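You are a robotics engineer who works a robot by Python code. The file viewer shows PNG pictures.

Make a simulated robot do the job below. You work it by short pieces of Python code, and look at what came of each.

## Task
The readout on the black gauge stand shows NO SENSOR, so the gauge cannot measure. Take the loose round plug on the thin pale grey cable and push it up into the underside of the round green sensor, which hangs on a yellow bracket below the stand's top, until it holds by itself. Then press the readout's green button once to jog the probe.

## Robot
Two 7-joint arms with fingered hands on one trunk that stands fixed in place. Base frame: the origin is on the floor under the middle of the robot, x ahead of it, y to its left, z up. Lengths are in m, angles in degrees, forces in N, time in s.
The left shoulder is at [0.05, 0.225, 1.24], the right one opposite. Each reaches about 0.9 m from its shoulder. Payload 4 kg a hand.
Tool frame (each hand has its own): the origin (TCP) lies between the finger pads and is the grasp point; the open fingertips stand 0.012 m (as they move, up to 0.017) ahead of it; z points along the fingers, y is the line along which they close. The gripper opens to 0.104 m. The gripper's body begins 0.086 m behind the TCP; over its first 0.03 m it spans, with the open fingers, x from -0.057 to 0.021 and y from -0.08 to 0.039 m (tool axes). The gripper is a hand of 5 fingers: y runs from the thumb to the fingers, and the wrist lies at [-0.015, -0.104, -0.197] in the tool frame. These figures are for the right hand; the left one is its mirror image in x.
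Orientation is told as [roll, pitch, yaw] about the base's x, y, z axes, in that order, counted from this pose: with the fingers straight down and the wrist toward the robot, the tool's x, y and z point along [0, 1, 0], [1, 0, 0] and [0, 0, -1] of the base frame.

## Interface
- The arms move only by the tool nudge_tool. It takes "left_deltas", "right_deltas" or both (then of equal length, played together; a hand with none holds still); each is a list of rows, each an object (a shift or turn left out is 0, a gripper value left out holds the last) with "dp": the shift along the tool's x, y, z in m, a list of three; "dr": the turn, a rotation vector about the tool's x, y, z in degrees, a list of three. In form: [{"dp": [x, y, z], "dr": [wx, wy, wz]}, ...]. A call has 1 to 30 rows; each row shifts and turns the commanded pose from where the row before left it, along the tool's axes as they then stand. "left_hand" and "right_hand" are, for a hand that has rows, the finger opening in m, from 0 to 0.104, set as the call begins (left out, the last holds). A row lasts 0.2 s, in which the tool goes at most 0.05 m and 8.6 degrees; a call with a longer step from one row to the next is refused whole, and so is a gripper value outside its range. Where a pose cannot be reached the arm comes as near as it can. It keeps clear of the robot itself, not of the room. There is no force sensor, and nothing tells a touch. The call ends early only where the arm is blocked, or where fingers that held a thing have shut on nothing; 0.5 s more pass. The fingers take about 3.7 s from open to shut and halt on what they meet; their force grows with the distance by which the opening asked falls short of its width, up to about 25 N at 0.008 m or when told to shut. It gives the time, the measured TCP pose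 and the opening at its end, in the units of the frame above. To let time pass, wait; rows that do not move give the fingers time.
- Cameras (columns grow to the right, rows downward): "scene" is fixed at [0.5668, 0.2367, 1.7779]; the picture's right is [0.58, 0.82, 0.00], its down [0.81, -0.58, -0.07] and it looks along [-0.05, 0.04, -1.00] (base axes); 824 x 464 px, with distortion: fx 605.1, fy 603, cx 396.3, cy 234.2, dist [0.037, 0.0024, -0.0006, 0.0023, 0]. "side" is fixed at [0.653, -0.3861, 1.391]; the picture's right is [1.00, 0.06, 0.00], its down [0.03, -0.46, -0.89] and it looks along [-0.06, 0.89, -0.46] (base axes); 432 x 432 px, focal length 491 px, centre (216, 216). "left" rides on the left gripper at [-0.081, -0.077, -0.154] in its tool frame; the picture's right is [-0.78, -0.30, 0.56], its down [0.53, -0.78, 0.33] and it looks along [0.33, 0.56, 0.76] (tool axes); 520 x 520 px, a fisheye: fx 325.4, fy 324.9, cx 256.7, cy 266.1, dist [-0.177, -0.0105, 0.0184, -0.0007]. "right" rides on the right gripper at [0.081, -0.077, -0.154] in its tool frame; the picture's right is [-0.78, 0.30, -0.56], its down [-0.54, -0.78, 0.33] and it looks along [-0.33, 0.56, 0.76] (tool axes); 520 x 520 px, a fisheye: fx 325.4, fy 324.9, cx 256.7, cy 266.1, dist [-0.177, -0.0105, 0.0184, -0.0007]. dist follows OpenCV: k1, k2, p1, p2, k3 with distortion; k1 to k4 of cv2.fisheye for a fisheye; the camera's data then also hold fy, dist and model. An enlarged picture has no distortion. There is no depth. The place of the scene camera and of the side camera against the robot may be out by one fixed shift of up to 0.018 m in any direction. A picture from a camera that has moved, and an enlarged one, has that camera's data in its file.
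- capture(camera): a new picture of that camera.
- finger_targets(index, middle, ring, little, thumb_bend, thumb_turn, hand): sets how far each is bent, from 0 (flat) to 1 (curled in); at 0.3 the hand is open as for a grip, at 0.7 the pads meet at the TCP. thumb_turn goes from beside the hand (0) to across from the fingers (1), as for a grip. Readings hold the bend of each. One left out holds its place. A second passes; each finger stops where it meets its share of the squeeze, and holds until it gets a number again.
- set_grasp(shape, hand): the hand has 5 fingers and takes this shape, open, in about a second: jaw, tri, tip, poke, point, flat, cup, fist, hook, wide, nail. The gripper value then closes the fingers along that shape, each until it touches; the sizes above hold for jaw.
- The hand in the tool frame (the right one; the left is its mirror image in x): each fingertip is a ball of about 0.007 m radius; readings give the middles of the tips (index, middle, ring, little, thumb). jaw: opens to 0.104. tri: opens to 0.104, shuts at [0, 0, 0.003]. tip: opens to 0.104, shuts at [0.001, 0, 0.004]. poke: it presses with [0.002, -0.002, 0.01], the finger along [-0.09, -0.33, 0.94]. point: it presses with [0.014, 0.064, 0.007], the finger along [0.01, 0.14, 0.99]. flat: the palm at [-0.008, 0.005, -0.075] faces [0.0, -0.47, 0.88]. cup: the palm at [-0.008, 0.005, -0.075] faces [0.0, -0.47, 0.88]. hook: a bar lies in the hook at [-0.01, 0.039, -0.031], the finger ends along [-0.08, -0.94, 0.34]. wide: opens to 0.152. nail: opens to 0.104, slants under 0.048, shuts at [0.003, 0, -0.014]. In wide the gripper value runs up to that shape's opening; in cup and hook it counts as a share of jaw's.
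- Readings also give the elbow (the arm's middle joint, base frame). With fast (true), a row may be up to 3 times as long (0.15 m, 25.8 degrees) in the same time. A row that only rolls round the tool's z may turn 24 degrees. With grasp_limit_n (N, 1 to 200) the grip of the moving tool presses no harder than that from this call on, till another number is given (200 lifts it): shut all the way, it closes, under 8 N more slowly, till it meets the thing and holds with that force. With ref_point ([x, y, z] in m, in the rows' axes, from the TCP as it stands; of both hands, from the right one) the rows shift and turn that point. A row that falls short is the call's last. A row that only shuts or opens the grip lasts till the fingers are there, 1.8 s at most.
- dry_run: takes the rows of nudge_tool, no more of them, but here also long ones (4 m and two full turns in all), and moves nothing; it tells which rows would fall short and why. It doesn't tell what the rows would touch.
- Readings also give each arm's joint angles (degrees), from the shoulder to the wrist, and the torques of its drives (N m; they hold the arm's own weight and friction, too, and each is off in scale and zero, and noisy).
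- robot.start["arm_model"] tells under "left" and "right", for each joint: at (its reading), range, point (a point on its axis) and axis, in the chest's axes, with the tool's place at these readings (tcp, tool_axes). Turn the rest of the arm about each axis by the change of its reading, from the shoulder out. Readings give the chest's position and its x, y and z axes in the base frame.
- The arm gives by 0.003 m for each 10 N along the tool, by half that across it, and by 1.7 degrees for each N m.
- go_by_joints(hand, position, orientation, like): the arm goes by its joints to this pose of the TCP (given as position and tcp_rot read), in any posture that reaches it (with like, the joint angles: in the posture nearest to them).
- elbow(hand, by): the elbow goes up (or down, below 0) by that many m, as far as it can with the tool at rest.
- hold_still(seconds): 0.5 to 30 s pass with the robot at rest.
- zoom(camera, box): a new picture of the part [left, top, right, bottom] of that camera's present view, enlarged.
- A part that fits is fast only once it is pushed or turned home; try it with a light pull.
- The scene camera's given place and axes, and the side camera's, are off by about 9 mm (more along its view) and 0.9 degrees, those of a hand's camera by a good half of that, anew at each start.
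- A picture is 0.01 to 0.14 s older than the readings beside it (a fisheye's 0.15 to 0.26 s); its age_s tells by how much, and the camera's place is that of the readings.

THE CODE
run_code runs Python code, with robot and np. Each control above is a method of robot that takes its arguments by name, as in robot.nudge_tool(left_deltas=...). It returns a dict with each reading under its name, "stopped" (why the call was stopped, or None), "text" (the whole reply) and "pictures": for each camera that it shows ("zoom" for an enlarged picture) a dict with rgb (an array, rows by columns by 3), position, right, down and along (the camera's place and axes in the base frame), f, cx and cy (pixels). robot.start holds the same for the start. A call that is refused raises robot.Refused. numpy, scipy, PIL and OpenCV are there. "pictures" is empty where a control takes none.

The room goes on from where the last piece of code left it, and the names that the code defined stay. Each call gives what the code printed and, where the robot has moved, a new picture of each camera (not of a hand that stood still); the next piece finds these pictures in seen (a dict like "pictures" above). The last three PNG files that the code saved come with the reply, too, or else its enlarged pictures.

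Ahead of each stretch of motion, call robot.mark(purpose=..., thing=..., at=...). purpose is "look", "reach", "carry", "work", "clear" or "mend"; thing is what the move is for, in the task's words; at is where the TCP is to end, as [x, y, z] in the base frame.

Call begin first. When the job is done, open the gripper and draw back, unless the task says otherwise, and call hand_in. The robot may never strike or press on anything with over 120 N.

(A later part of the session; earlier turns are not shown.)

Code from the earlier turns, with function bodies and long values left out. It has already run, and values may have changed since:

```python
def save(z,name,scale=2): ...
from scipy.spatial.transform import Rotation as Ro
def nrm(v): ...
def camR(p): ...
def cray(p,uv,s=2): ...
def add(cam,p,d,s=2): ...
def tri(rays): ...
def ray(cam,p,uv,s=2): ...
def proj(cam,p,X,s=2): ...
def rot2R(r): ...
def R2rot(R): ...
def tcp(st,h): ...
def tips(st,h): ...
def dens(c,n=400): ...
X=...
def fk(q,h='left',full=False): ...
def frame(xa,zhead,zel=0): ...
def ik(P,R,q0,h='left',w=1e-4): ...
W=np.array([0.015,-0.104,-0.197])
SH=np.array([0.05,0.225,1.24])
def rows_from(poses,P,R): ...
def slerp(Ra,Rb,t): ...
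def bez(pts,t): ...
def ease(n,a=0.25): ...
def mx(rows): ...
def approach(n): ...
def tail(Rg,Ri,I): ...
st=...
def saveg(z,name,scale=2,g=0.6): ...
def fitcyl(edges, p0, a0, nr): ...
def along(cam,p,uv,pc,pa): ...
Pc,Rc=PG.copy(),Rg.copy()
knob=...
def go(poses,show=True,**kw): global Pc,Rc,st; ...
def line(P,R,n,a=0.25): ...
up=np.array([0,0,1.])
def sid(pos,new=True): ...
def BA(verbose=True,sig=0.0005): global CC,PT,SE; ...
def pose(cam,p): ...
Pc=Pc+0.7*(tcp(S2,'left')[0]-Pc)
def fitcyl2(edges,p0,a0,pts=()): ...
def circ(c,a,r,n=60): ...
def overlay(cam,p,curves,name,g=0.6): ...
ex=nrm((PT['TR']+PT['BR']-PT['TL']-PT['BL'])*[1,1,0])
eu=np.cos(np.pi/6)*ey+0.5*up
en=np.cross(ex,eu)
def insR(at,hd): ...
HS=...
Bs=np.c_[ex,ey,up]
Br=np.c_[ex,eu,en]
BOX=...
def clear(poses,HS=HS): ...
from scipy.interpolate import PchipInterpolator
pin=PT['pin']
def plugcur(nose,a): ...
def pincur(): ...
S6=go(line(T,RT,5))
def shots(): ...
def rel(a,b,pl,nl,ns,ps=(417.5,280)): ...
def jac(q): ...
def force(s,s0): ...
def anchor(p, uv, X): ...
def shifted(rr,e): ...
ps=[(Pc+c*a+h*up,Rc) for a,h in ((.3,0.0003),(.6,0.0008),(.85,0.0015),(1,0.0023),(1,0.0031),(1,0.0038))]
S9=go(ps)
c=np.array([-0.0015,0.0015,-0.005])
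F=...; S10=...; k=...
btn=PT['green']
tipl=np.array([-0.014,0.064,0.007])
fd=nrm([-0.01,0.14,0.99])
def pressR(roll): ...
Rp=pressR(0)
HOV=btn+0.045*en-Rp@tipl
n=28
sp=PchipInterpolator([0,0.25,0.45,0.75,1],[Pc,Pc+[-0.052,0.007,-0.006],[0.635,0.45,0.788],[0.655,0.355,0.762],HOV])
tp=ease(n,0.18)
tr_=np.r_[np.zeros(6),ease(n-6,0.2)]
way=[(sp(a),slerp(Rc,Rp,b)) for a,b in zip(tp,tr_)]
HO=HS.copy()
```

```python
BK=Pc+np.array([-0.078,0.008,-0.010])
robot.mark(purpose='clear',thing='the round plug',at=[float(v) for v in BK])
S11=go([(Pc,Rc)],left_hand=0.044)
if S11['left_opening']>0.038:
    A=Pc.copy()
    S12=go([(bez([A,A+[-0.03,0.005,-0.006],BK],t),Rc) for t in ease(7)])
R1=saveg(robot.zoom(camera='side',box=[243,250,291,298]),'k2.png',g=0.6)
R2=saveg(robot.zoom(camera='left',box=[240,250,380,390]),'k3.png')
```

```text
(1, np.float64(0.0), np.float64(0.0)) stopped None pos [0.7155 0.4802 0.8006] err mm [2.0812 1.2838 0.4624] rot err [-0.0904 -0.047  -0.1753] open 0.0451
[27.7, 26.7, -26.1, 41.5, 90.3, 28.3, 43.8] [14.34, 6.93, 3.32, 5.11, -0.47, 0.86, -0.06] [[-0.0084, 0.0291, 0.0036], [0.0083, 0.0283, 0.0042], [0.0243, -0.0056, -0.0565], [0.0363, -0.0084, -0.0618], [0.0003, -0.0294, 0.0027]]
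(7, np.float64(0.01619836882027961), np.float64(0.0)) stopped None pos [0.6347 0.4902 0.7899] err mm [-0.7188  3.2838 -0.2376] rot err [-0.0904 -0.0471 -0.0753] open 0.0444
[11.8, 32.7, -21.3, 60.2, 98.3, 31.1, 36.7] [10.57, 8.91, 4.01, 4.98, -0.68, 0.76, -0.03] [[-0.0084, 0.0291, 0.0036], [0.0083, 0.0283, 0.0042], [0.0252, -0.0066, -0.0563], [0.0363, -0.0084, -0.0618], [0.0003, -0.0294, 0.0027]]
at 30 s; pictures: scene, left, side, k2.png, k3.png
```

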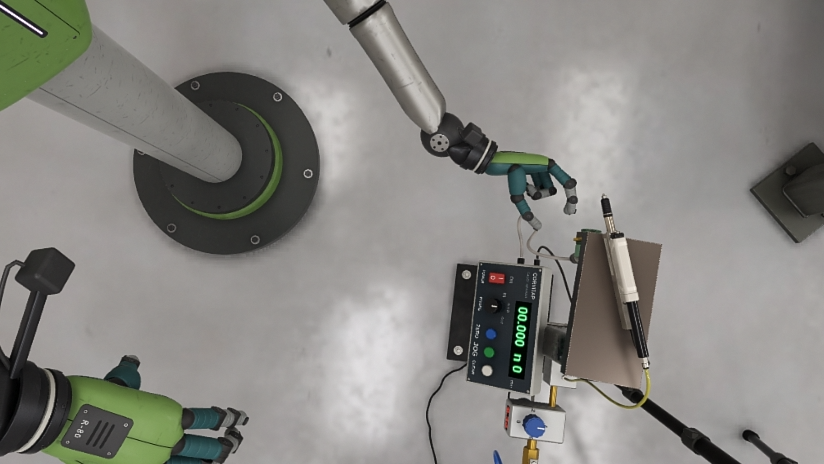

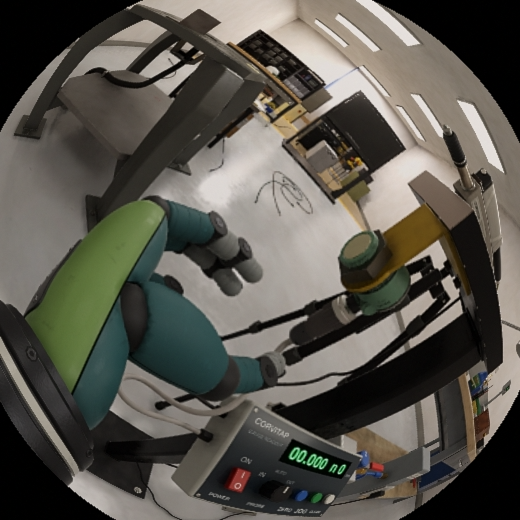

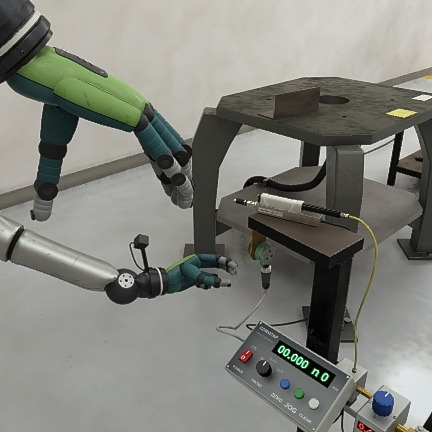

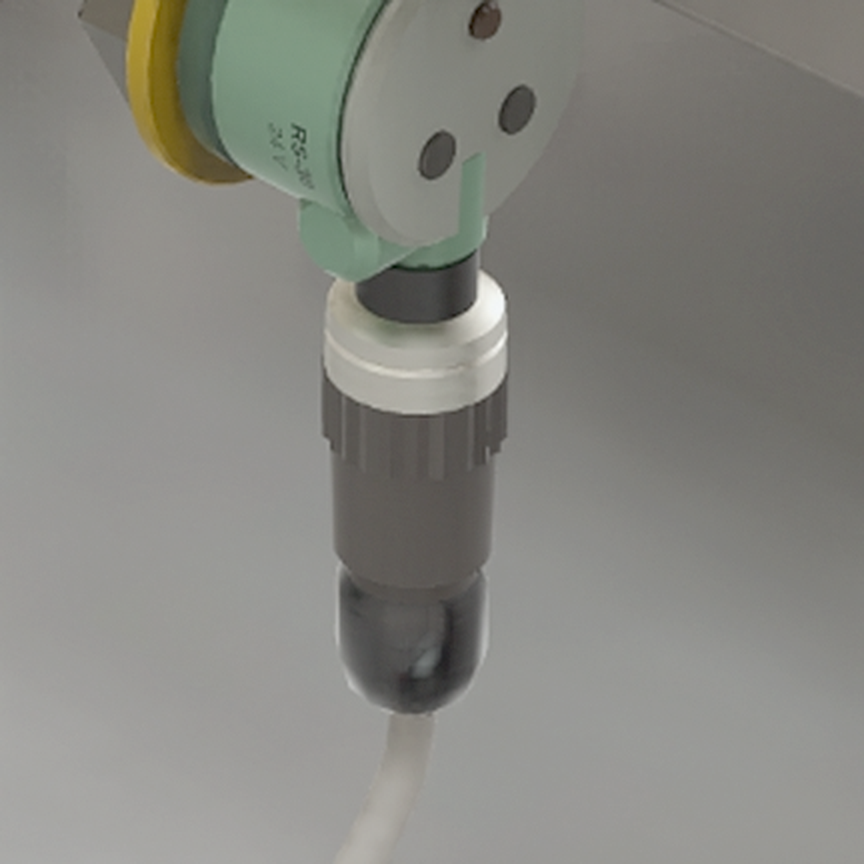

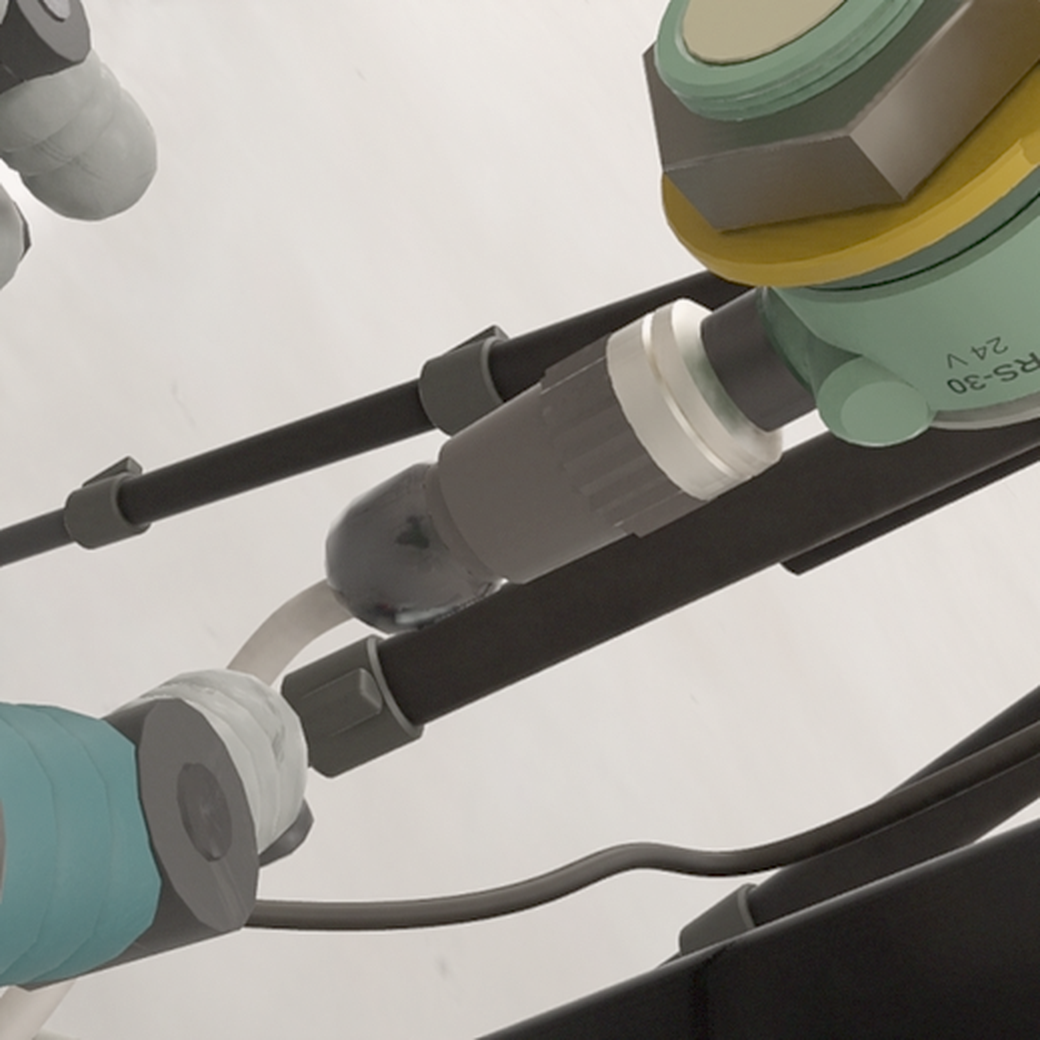

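```python
Rp=pressR(-22);HOV=btn+0.015*en-Rp@tipl
robot.mark(purpose='reach',thing="the readout's green button",at=[float(v) for v in HOV])
st=robot.set_grasp(shape='point',hand='left');print(st['left_fingertips'],st['left_bend'],st['left_position'])
ft=np.array(st['left_fingertips'])
HP=np.r_[np.c_[ft,[.008]*5],[(-.014,.06,-.02,.01),(-.014,.05,-.04,.011),(.008,.022,-.024,.012),(.008,-.003,-.028,.011),(0,-.01,-.024,.012),(-.003,-.032,-.048,.014)],HS[6:12],HS[15:]]
n=20
A=Pc.copy();tp=ease(n,0.22);tr_=np.r_[ease(n-3,0.2),1,1,1]
way=[(bez([A,A+[-0.03,-0.07,0],HOV+0.075*en,HOV],a),slerp(Rc,Rp,b)) for a,b in zip(tp,tr_)]
print(mx(rows_from(way,Pc,Rc)));clear(way+[(HOV-0.02*en,Rp)],HP);print();clear([(HOV-0.02*en,Rp)],HP[1:])
print(robot.dry_run(left_deltas=rows_from(way+[(HOV-0.022*en,Rp)],Pc,Rc))['text'])
```

```text
[[-0.0144, 0.0648, -0.0008], [0.0097, -0.0083, -0.0553], [0.0253, -0.0114, -0.0571], [0.0369, -0.0108, -0.0624], [-0.0195, 0.0317, -0.0261]] [0.27, 0.98, 0.96, 0.97, 1.0, 0.63] [0.6349, 0.4899, 0.7898]
(20, np.float64(0.020332413900822095), np.float64(8.964332801542021))
sensor [ 50  45  36  22   7  13  24  38  58  81 106 111 120 133 144 153 156 156 156 156 154]
plate [119 115 109 102  91  85  86  93 103 114 127 137 141 146 152 158 162 164 166 166 174]
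probe [126 123 117 111 107 107 110 116 130 140 151 158 170 185 201 214 222 225 226 226 231]
readout [118 119 119 118 114 106  98  95  94  93  91  86  78  69  58  46  36  29  24  22   2]
knob [180 178 174 168 158 147 135 123 111  96  84  73  65  62  61  53  46  41  37  35  19]
switch [144 142 139 134 126 117 109 102  97  92  89  87  87  87  85  83  79  76  73  72  59]
plug [ 79  75  66  53  37  29  36  50  70  93 115 125 133 143 151 156 157 155 154 153 146]
buttons [230 229 225 219 209 197 184 170 147 126 106  89  74  62  50  38  28  21  16  15  -5]

sensor [154]
plate [174]
probe [231]
readout [20]
knob [19]
switch [59]
plug [146]
buttons [12]
every row is in reach
left fingertips at the last pose, as now bent (base frame): [[0.777, 0.277, 0.681], [0.693, 0.281, 0.724], [0.689, 0.294, 0.731], [0.688, 0.302, 0.741], [0.74, 0.264, 0.695]]
at 32 s; pictures: scene, left, side
```

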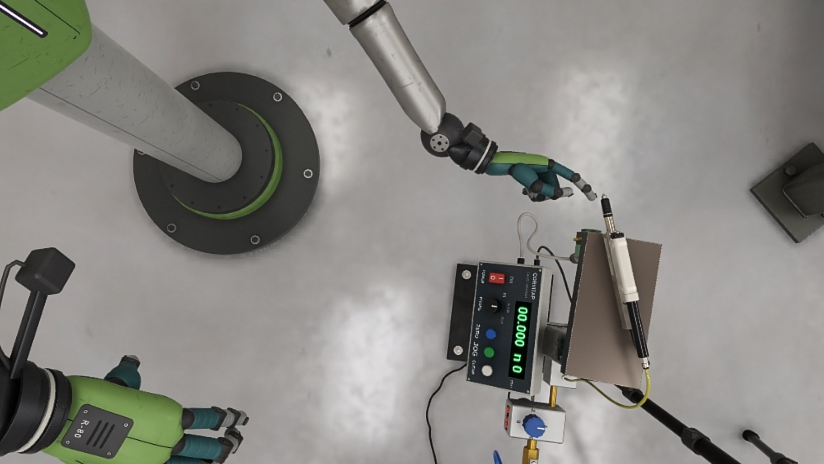

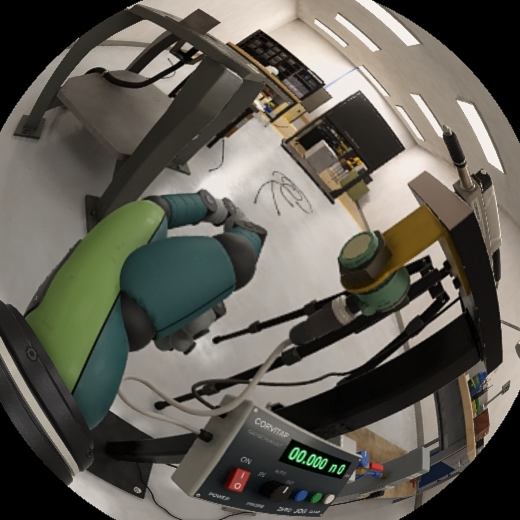

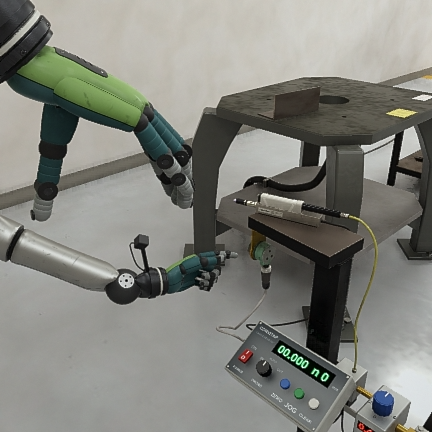

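```python
n=22
tipl=ft[0]+0.007*fd;HOV=btn+0.014*en-Rp@tipl
tp=ease(n,0.2);tr_=np.r_[0,0,ease(n-4,0.18),1,1]
offs=np.array([0.0005,0.0017,0])
way=[(bez([A,A+[-0.06,-0.08,-0.005],HOV+0.075*en,HOV-offs],a),slerp(Rc,Rp,b)) for a,b in zip(tp,tr_)]
m=mx(rows_from(way,Pc,Rc));print(m);clear(way,HP)
o,B,lo,hi=BOX['sensor']
dmin=min(np.min(np.linalg.norm((X:=(P+HP[:,:3]@R.T-o)@B)-np.clip(X,lo,hi),axis=1)-HP[:,3]) for P,R in way)
dr=robot.dry_run(left_deltas=rows_from(way+[(HOV-0.022*en,Rp)],Pc,Rc))['text'];print(dr)
if dmin>0.02 and m[2]<8.6 and dr.startswith('every'):
    S13=go(way)
    T1=saveg(robot.zoom(camera='side',box=[255,345,335,425]),'k1.png',g=0.8)
    T2=saveg(robot.zoom(camera='left',box=[190,140,330,280]),'k2.png')
    T3=saveg(robot.zoom(camera='scene',box=[420,310,560,389]),'k3.png',g=0.8)
```

```text
(22, np.float64(0.017948740975825057), np.float64(8.278428522609344))
sensor [ 52  51  48  42  32  26  31  41  51  63  79  97 117 122 126 133 142 151 156 157 157 157]
plate [120 121 120 118 113 106 102 102 107 114 122 131 140 150 154 156 158 161 165 167 168 169]
probe [127 127 128 127 126 124 124 127 130 137 149 159 169 174 181 191 202 214 223 227 228 228]
readout [118 119 120 121 119 114 106  99  96  96  96  94  90  85  77  68  57  45  34  27  23  22]
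knob [180 178 175 170 163 155 146 137 127 114  99  86  78  69  62  60  58  50  44  39  35  34]
switch [144 142 139 135 129 123 117 110 104  96  91  88  86  84  82  82  82  81  78  75  72  72]
plug [ 80  79  76  70  61  53  49  52  62  73  89 107 126 135 140 145 151 155 156 156 154 154]
buttons [230 229 226 221 214 206 196 186 174 155 135 117 100  85  72  61  49  37  27  19  15  14]
every row is in reach
left fingertips at the last pose, as now bent (base frame): [[0.776, 0.278, 0.679], [0.692, 0.282, 0.722], [0.688, 0.295, 0.729], [0.687, 0.304, 0.739], [0.739, 0.265, 0.693]]
(22, np.float64(0.017948740975825057), np.float64(8.278428522609344)) stopped None pos [0.7048 0.2832 0.6899] err mm [1.8776 1.0831 0.7539] rot err [-0.0314  0.0765  0.019 ] open 0.0961
[35.6, 14.0, -38.0, 45.4, 159.9, 37.1, -138.0] [15.56, 1.13, 3.05, 6.15, -0.61, -0.3, -0.03] [[-0.0147, 0.0623, -0.0002], [0.01, -0.0074, -0.0578], [0.0247, -0.0103, -0.0615], [0.0369, -0.0101, -0.0666], [-0.018, 0.0304, -0.0267]]
at 37 s; pictures: scene, left, side, k1.png, k2.png, k3.png
```

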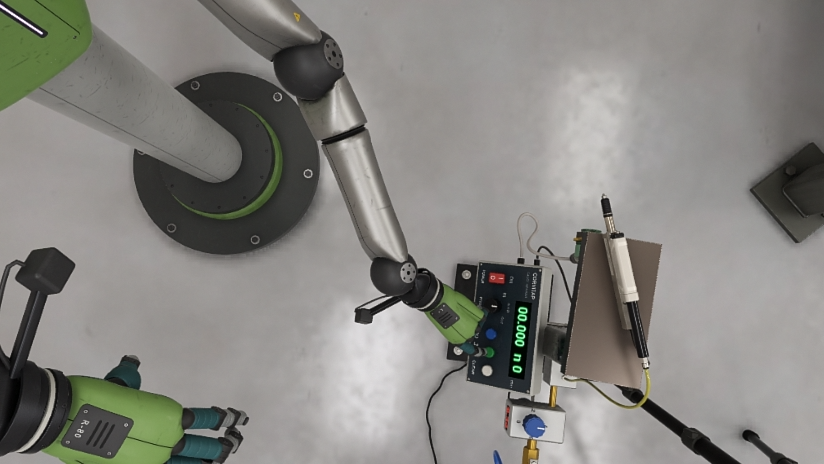

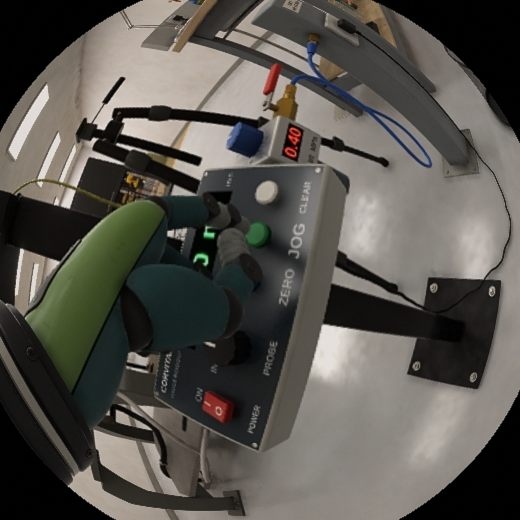

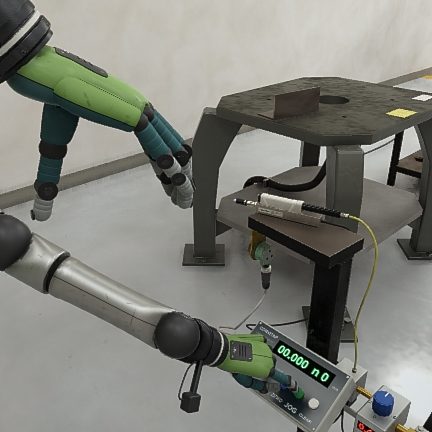

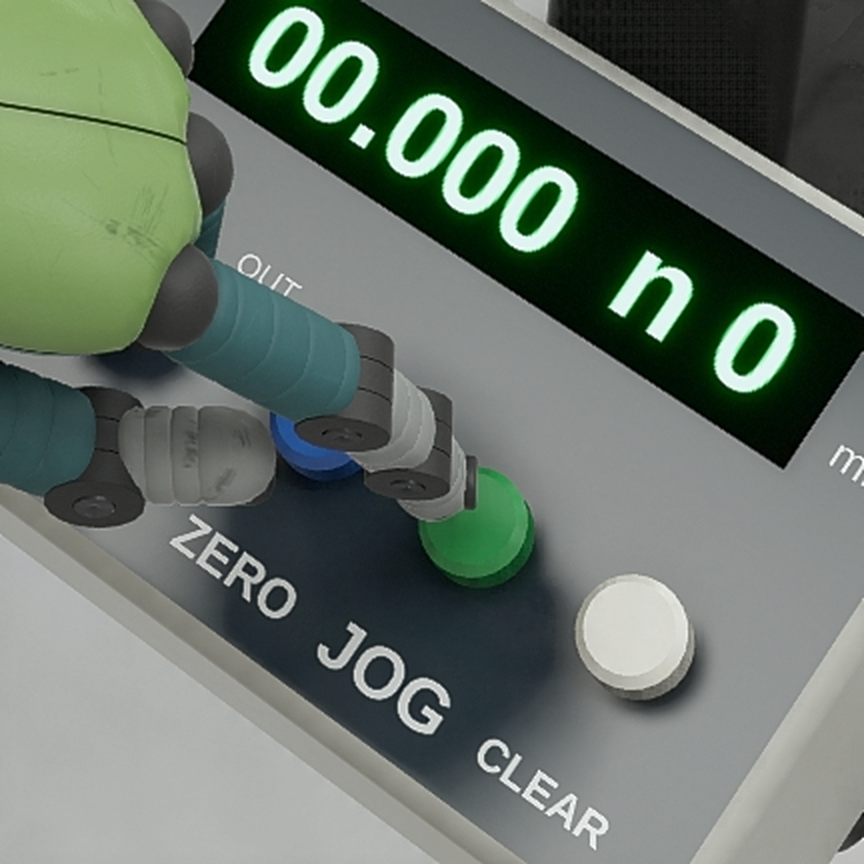

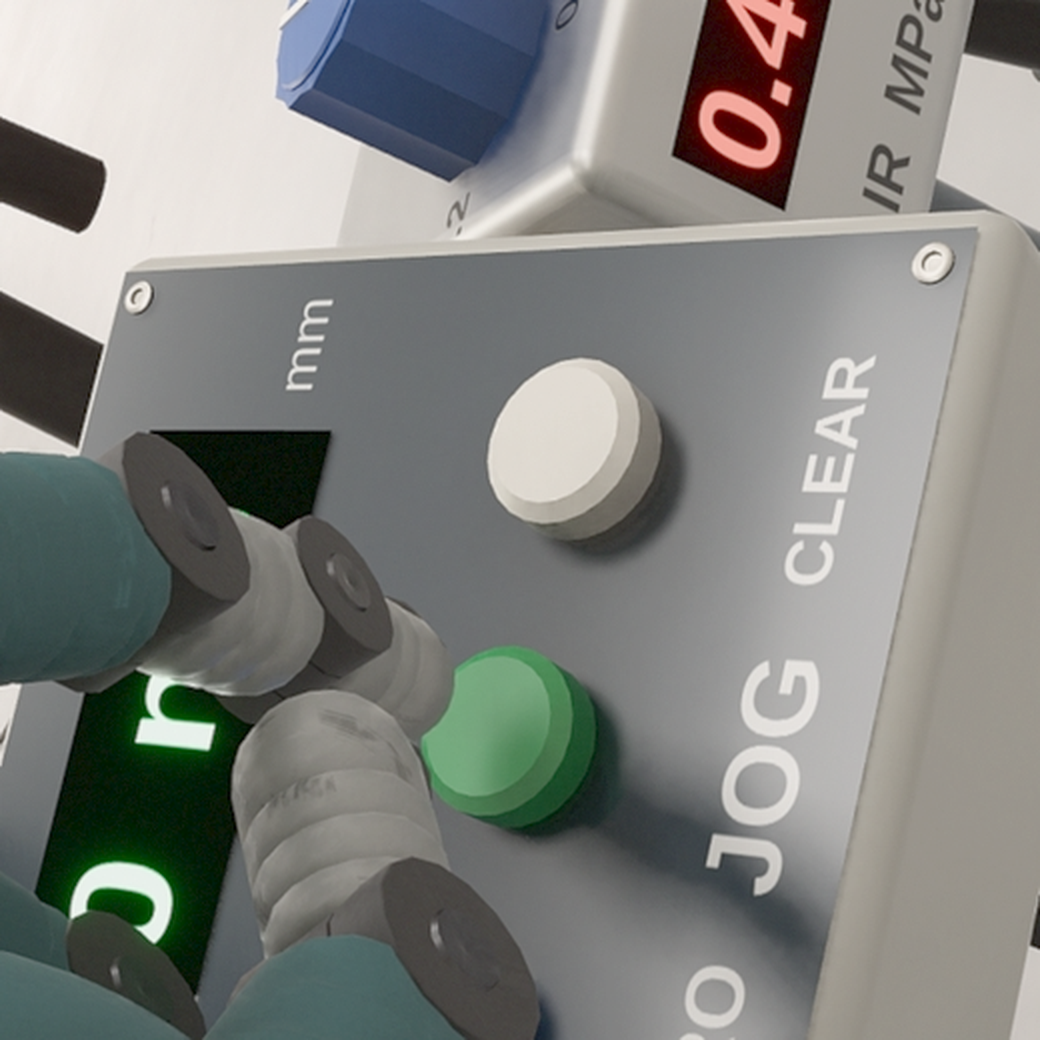

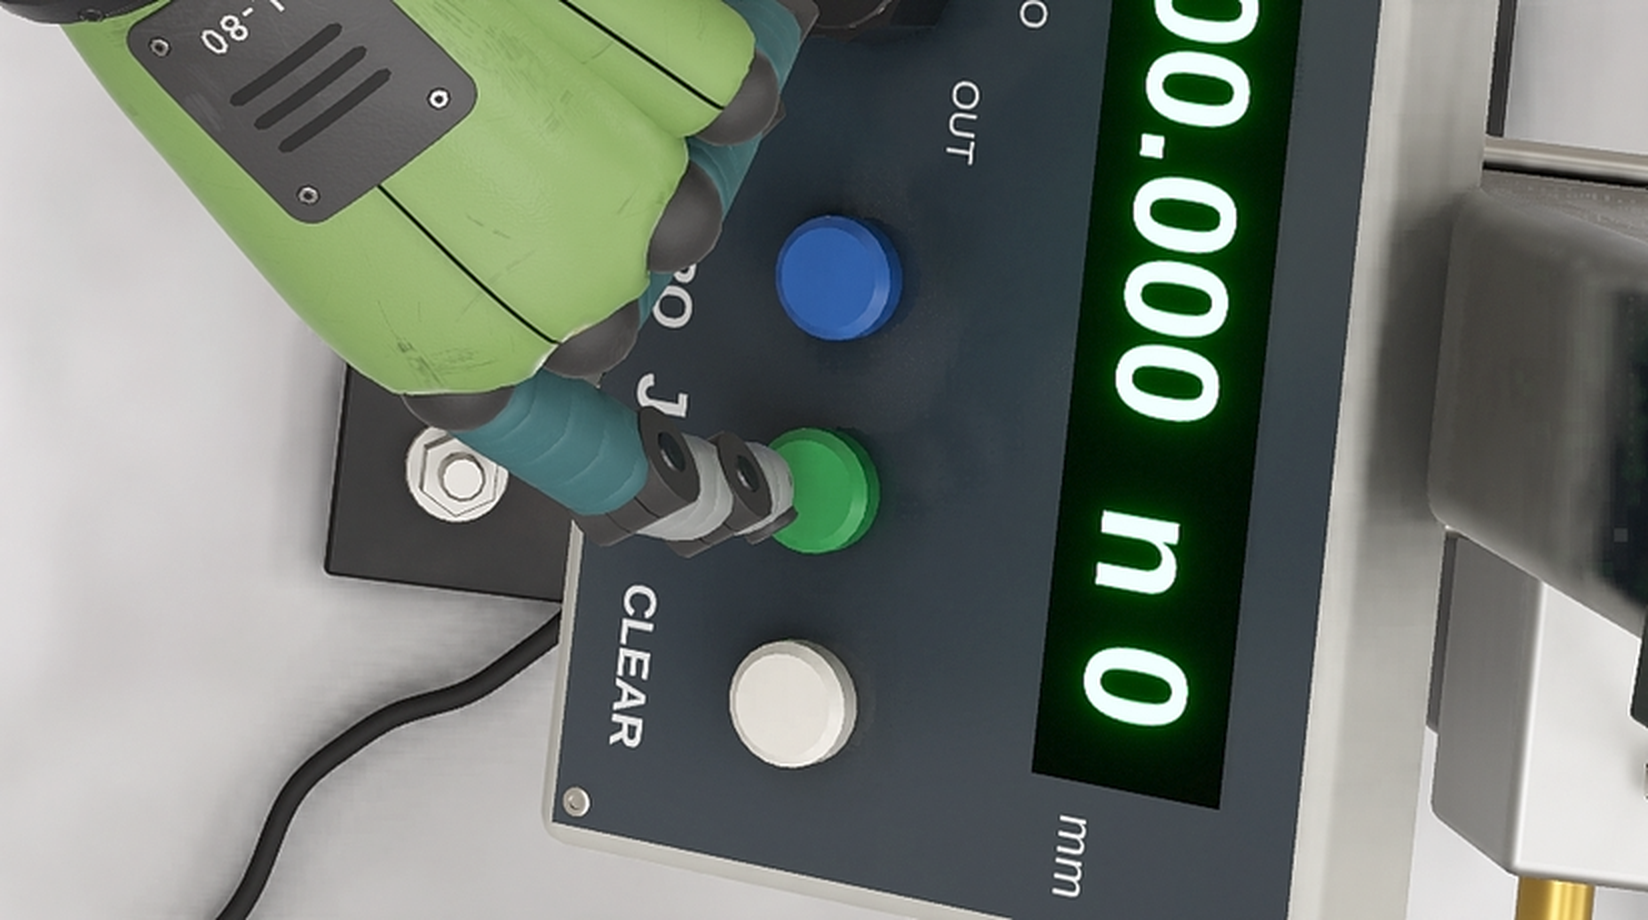

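```python
tc=tri([ray('side',T1,(433,484)),ray('left',T2,(391,675)),ray('scene',T3,(750,487))])
bc=tri([ray('side',T1,(474,522)),ray('left',T2,(486,726)),ray('scene',T3,(809,490))])
d=Br.T@(tc-bc);d2=Br.T@(tips(S13,'left')[0]-btn);print(tc,bc,d,d2)
if np.hypot(d[0],d[1])<0.004 and abs(d[2]-d2[2])<0.003:
    gap=(d[2]+d2[2])/2-0.007
    T=Pc-ex*d[0]-eu*d[1]-(gap+0.0045)*en
    robot.mark(purpose='work',thing="the readout's green button",at=[float(v) for v in T+offs])
    S14=go(line(T,Rc,6));print('force',Br.T@force(S14,S13))
    U1=saveg(robot.zoom(camera='side',box=[255,335,345,425]),'k1.png',g=0.8)
    U2=saveg(robot.zoom(camera='left',box=[190,140,330,280]),'k2.png')
```

```text
[0.766  0.2684 0.6957] [0.7746 0.2763 0.6788] [-0.0011 -0.0017  0.0205] [-0.0003 -0.0011  0.0211]
(6, np.float64(0.003938428620397351), np.float64(0.0)) stopped None pos [0.7112 0.2923 0.6754] err mm [0.3725 3.0839 1.2509] rot err [ 0.0598 -0.1266 -0.1604] open 0.0961
[37.9, 12.1, -38.2, 37.5, 156.7, 32.2, -134.7] [15.62, 1.29, 2.36, 5.12, -0.51, -0.15, 0.07] [[-0.0147, 0.0623, -0.0002], [0.01, -0.0074, -0.0578], [0.0247, -0.0103, -0.0615], [0.0369, -0.0101, -0.0666], [-0.018, 0.0304, -0.0267]]
force [ 0.2632 -0.1728 -2.3277]
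at 38 s; pictures: scene, left, side, k1.png, k2.png
```

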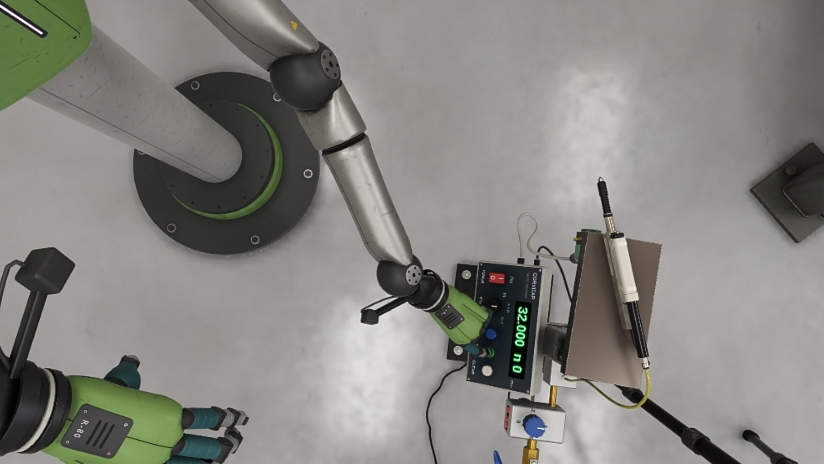

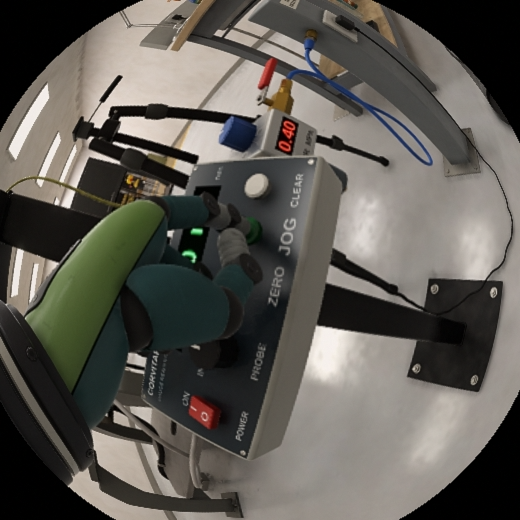

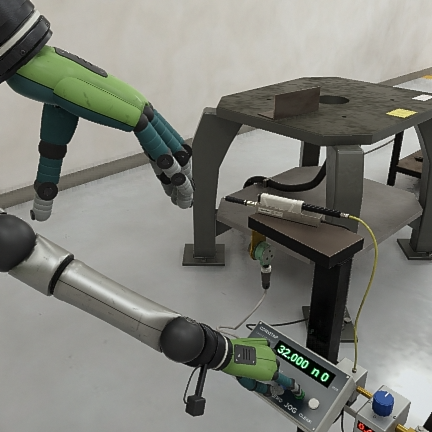

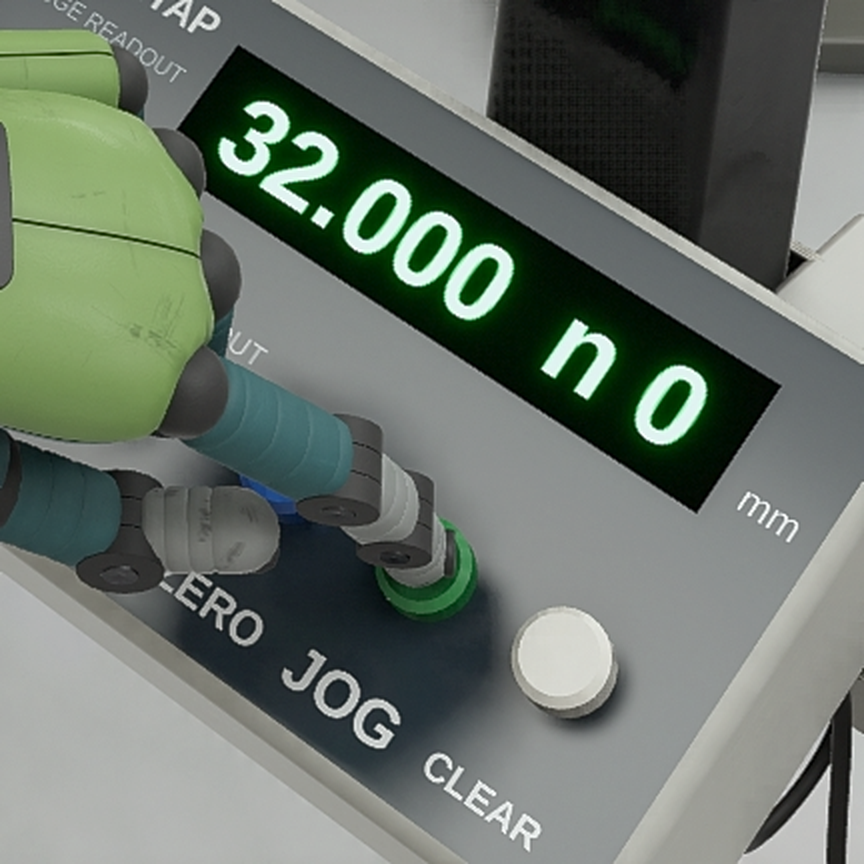

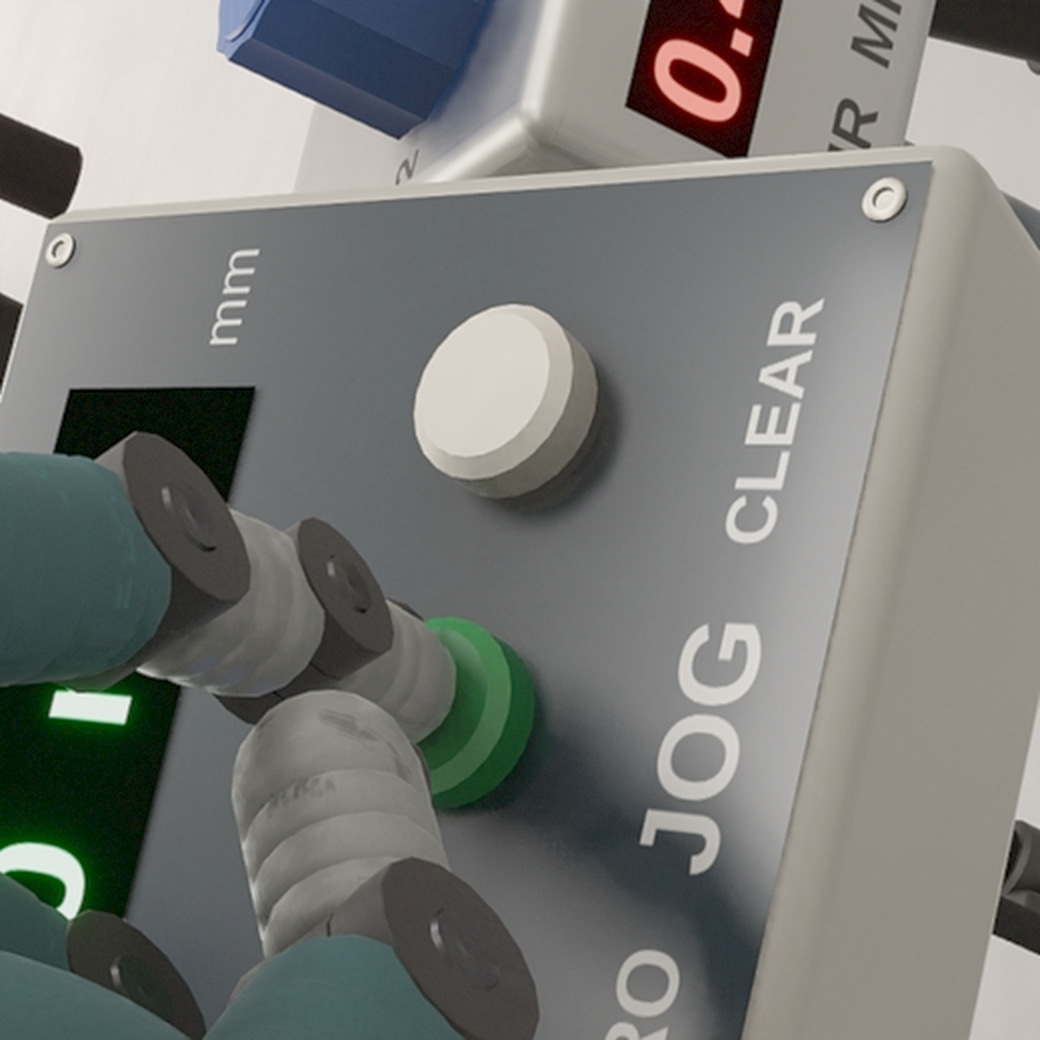

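```python
A=Pc.copy();END=A+np.array([-0.14,-0.03,0.11])
way=[(bez([A,A+0.09*en,END],a),Rc) for a in ease(10)]
dr=robot.dry_run(left_deltas=rows_from(way,Pc,Rc))['text'];print(dr)
if not dr.startswith('every'):
    END=A+0.08*en;way=line(END,Rc,6)
robot.mark(purpose='clear',thing="the readout's green button",at=[float(v) for v in END])
S15=go(way)
st=robot.set_grasp(shape='jaw',hand='left');print(st['left_opening'],st['left_position'])
V1=saveg(robot.zoom(camera='side',box=[200,190,432,432]),'k1.png',g=0.8)
V2=saveg(robot.zoom(camera='side',box=[243,250,291,298]),'k2.png',g=0.6)
V3=save(robot.zoom(camera='scene',box=[400,250,670,402]),'k3.png')
```

```text
every row is in reach
left fingertips at the last pose, as now bent (base frame): [[0.633, 0.246, 0.792], [0.553, 0.248, 0.839], [0.548, 0.26, 0.848], [0.547, 0.269, 0.857], [0.598, 0.233, 0.808]]
(10, np.float64(0.02739253513725421), np.float64(0.0)) stopped None pos [0.5712 0.2595 0.7844] err mm [0.3725 0.2839 0.2509] rot err [ 0.0632 -0.0266 -0.0605] open 0.0961
[13.8, 25.4, -31.5, 97.0, 163.6, 64.5, -147.2] [10.84, 3.01, 4.26, 6.33, -0.62, -0.25, 0.07] [[-0.0147, 0.0623, -0.0002], [0.01, -0.0074, -0.0578], [0.0247, -0.0103, -0.0615], [0.0369, -0.0101, -0.0666], [-0.018, 0.0304, -0.0267]]
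0.0928 [0.5715, 0.2593, 0.7842]
at 43 s; pictures: scene, left, side, k1.png, k2.png, k3.png
```

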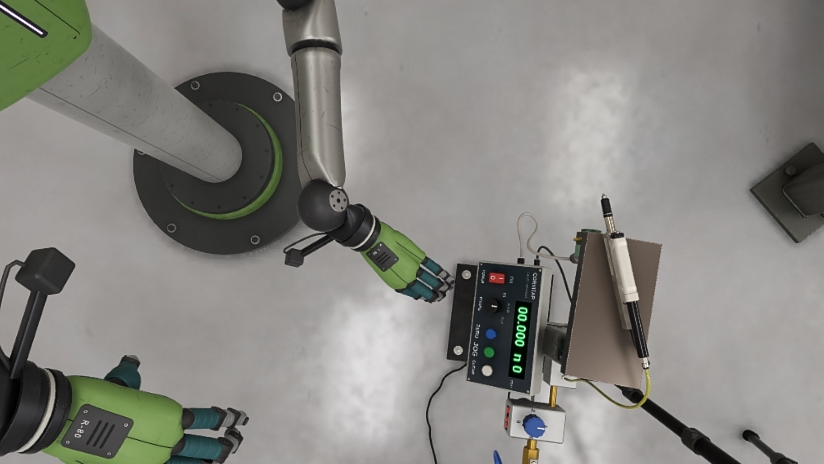

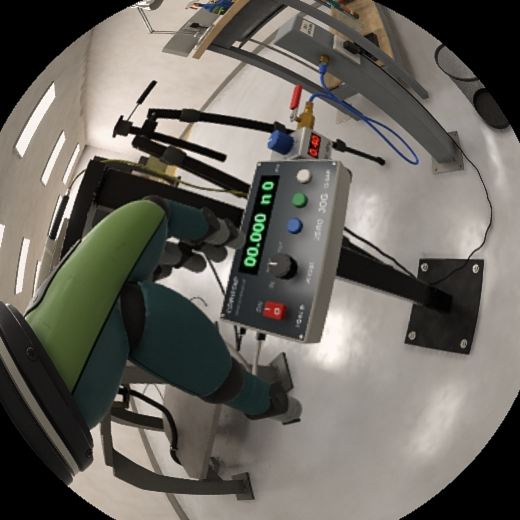

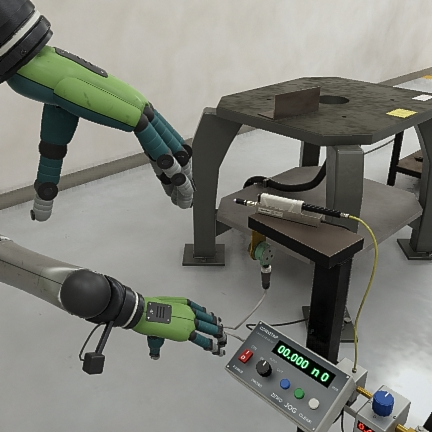

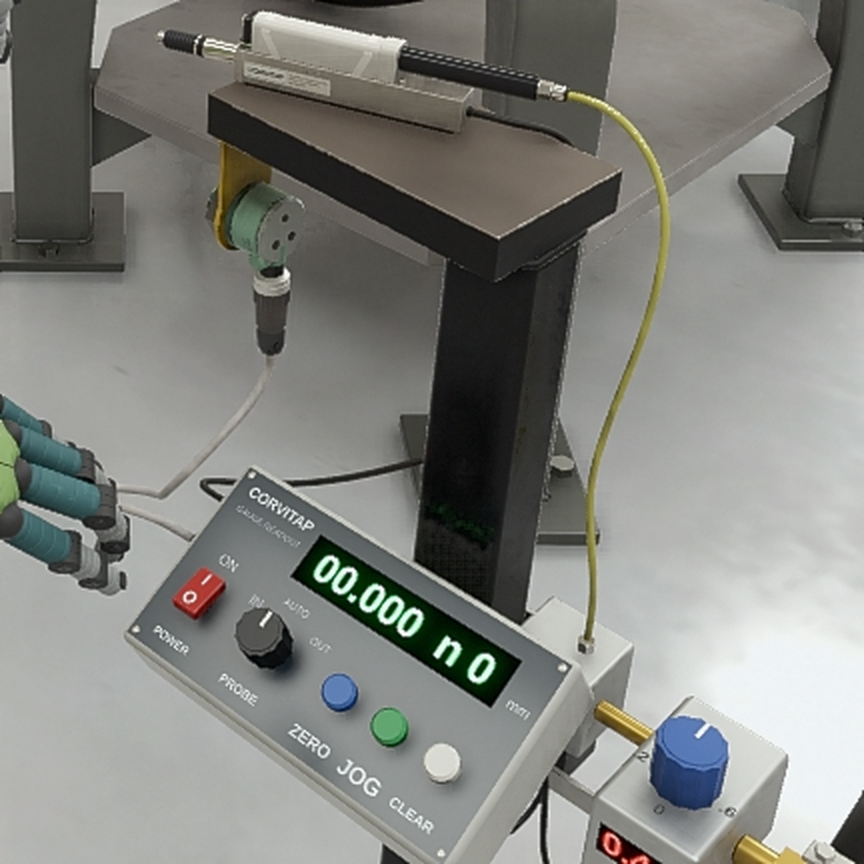

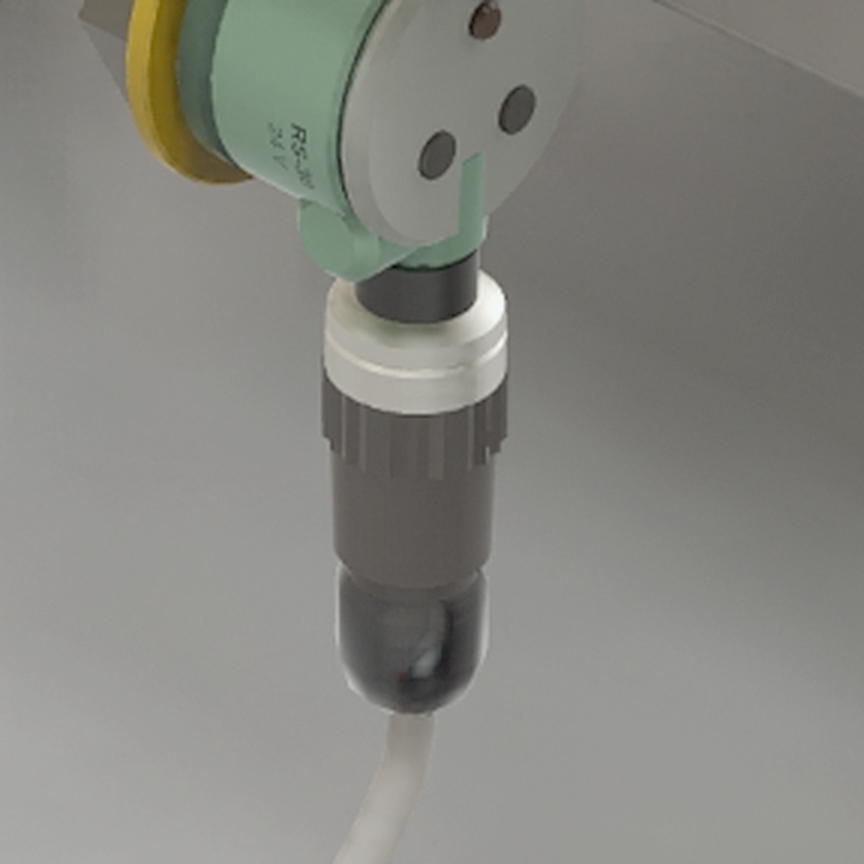

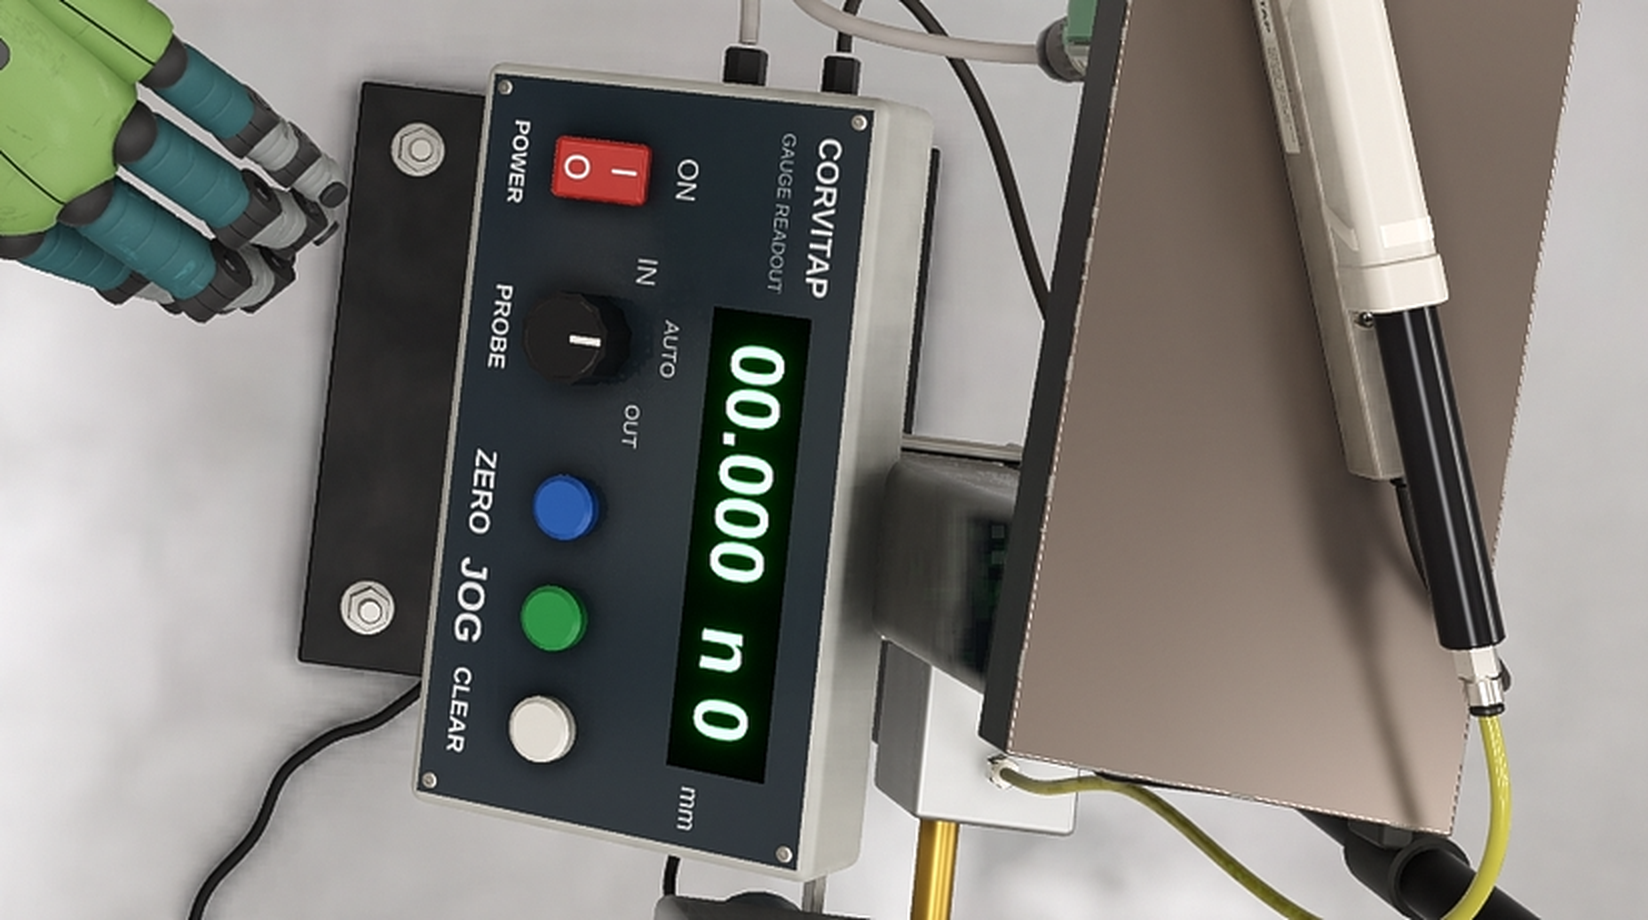

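Request:
hand_in()

```text
Handed in.
```

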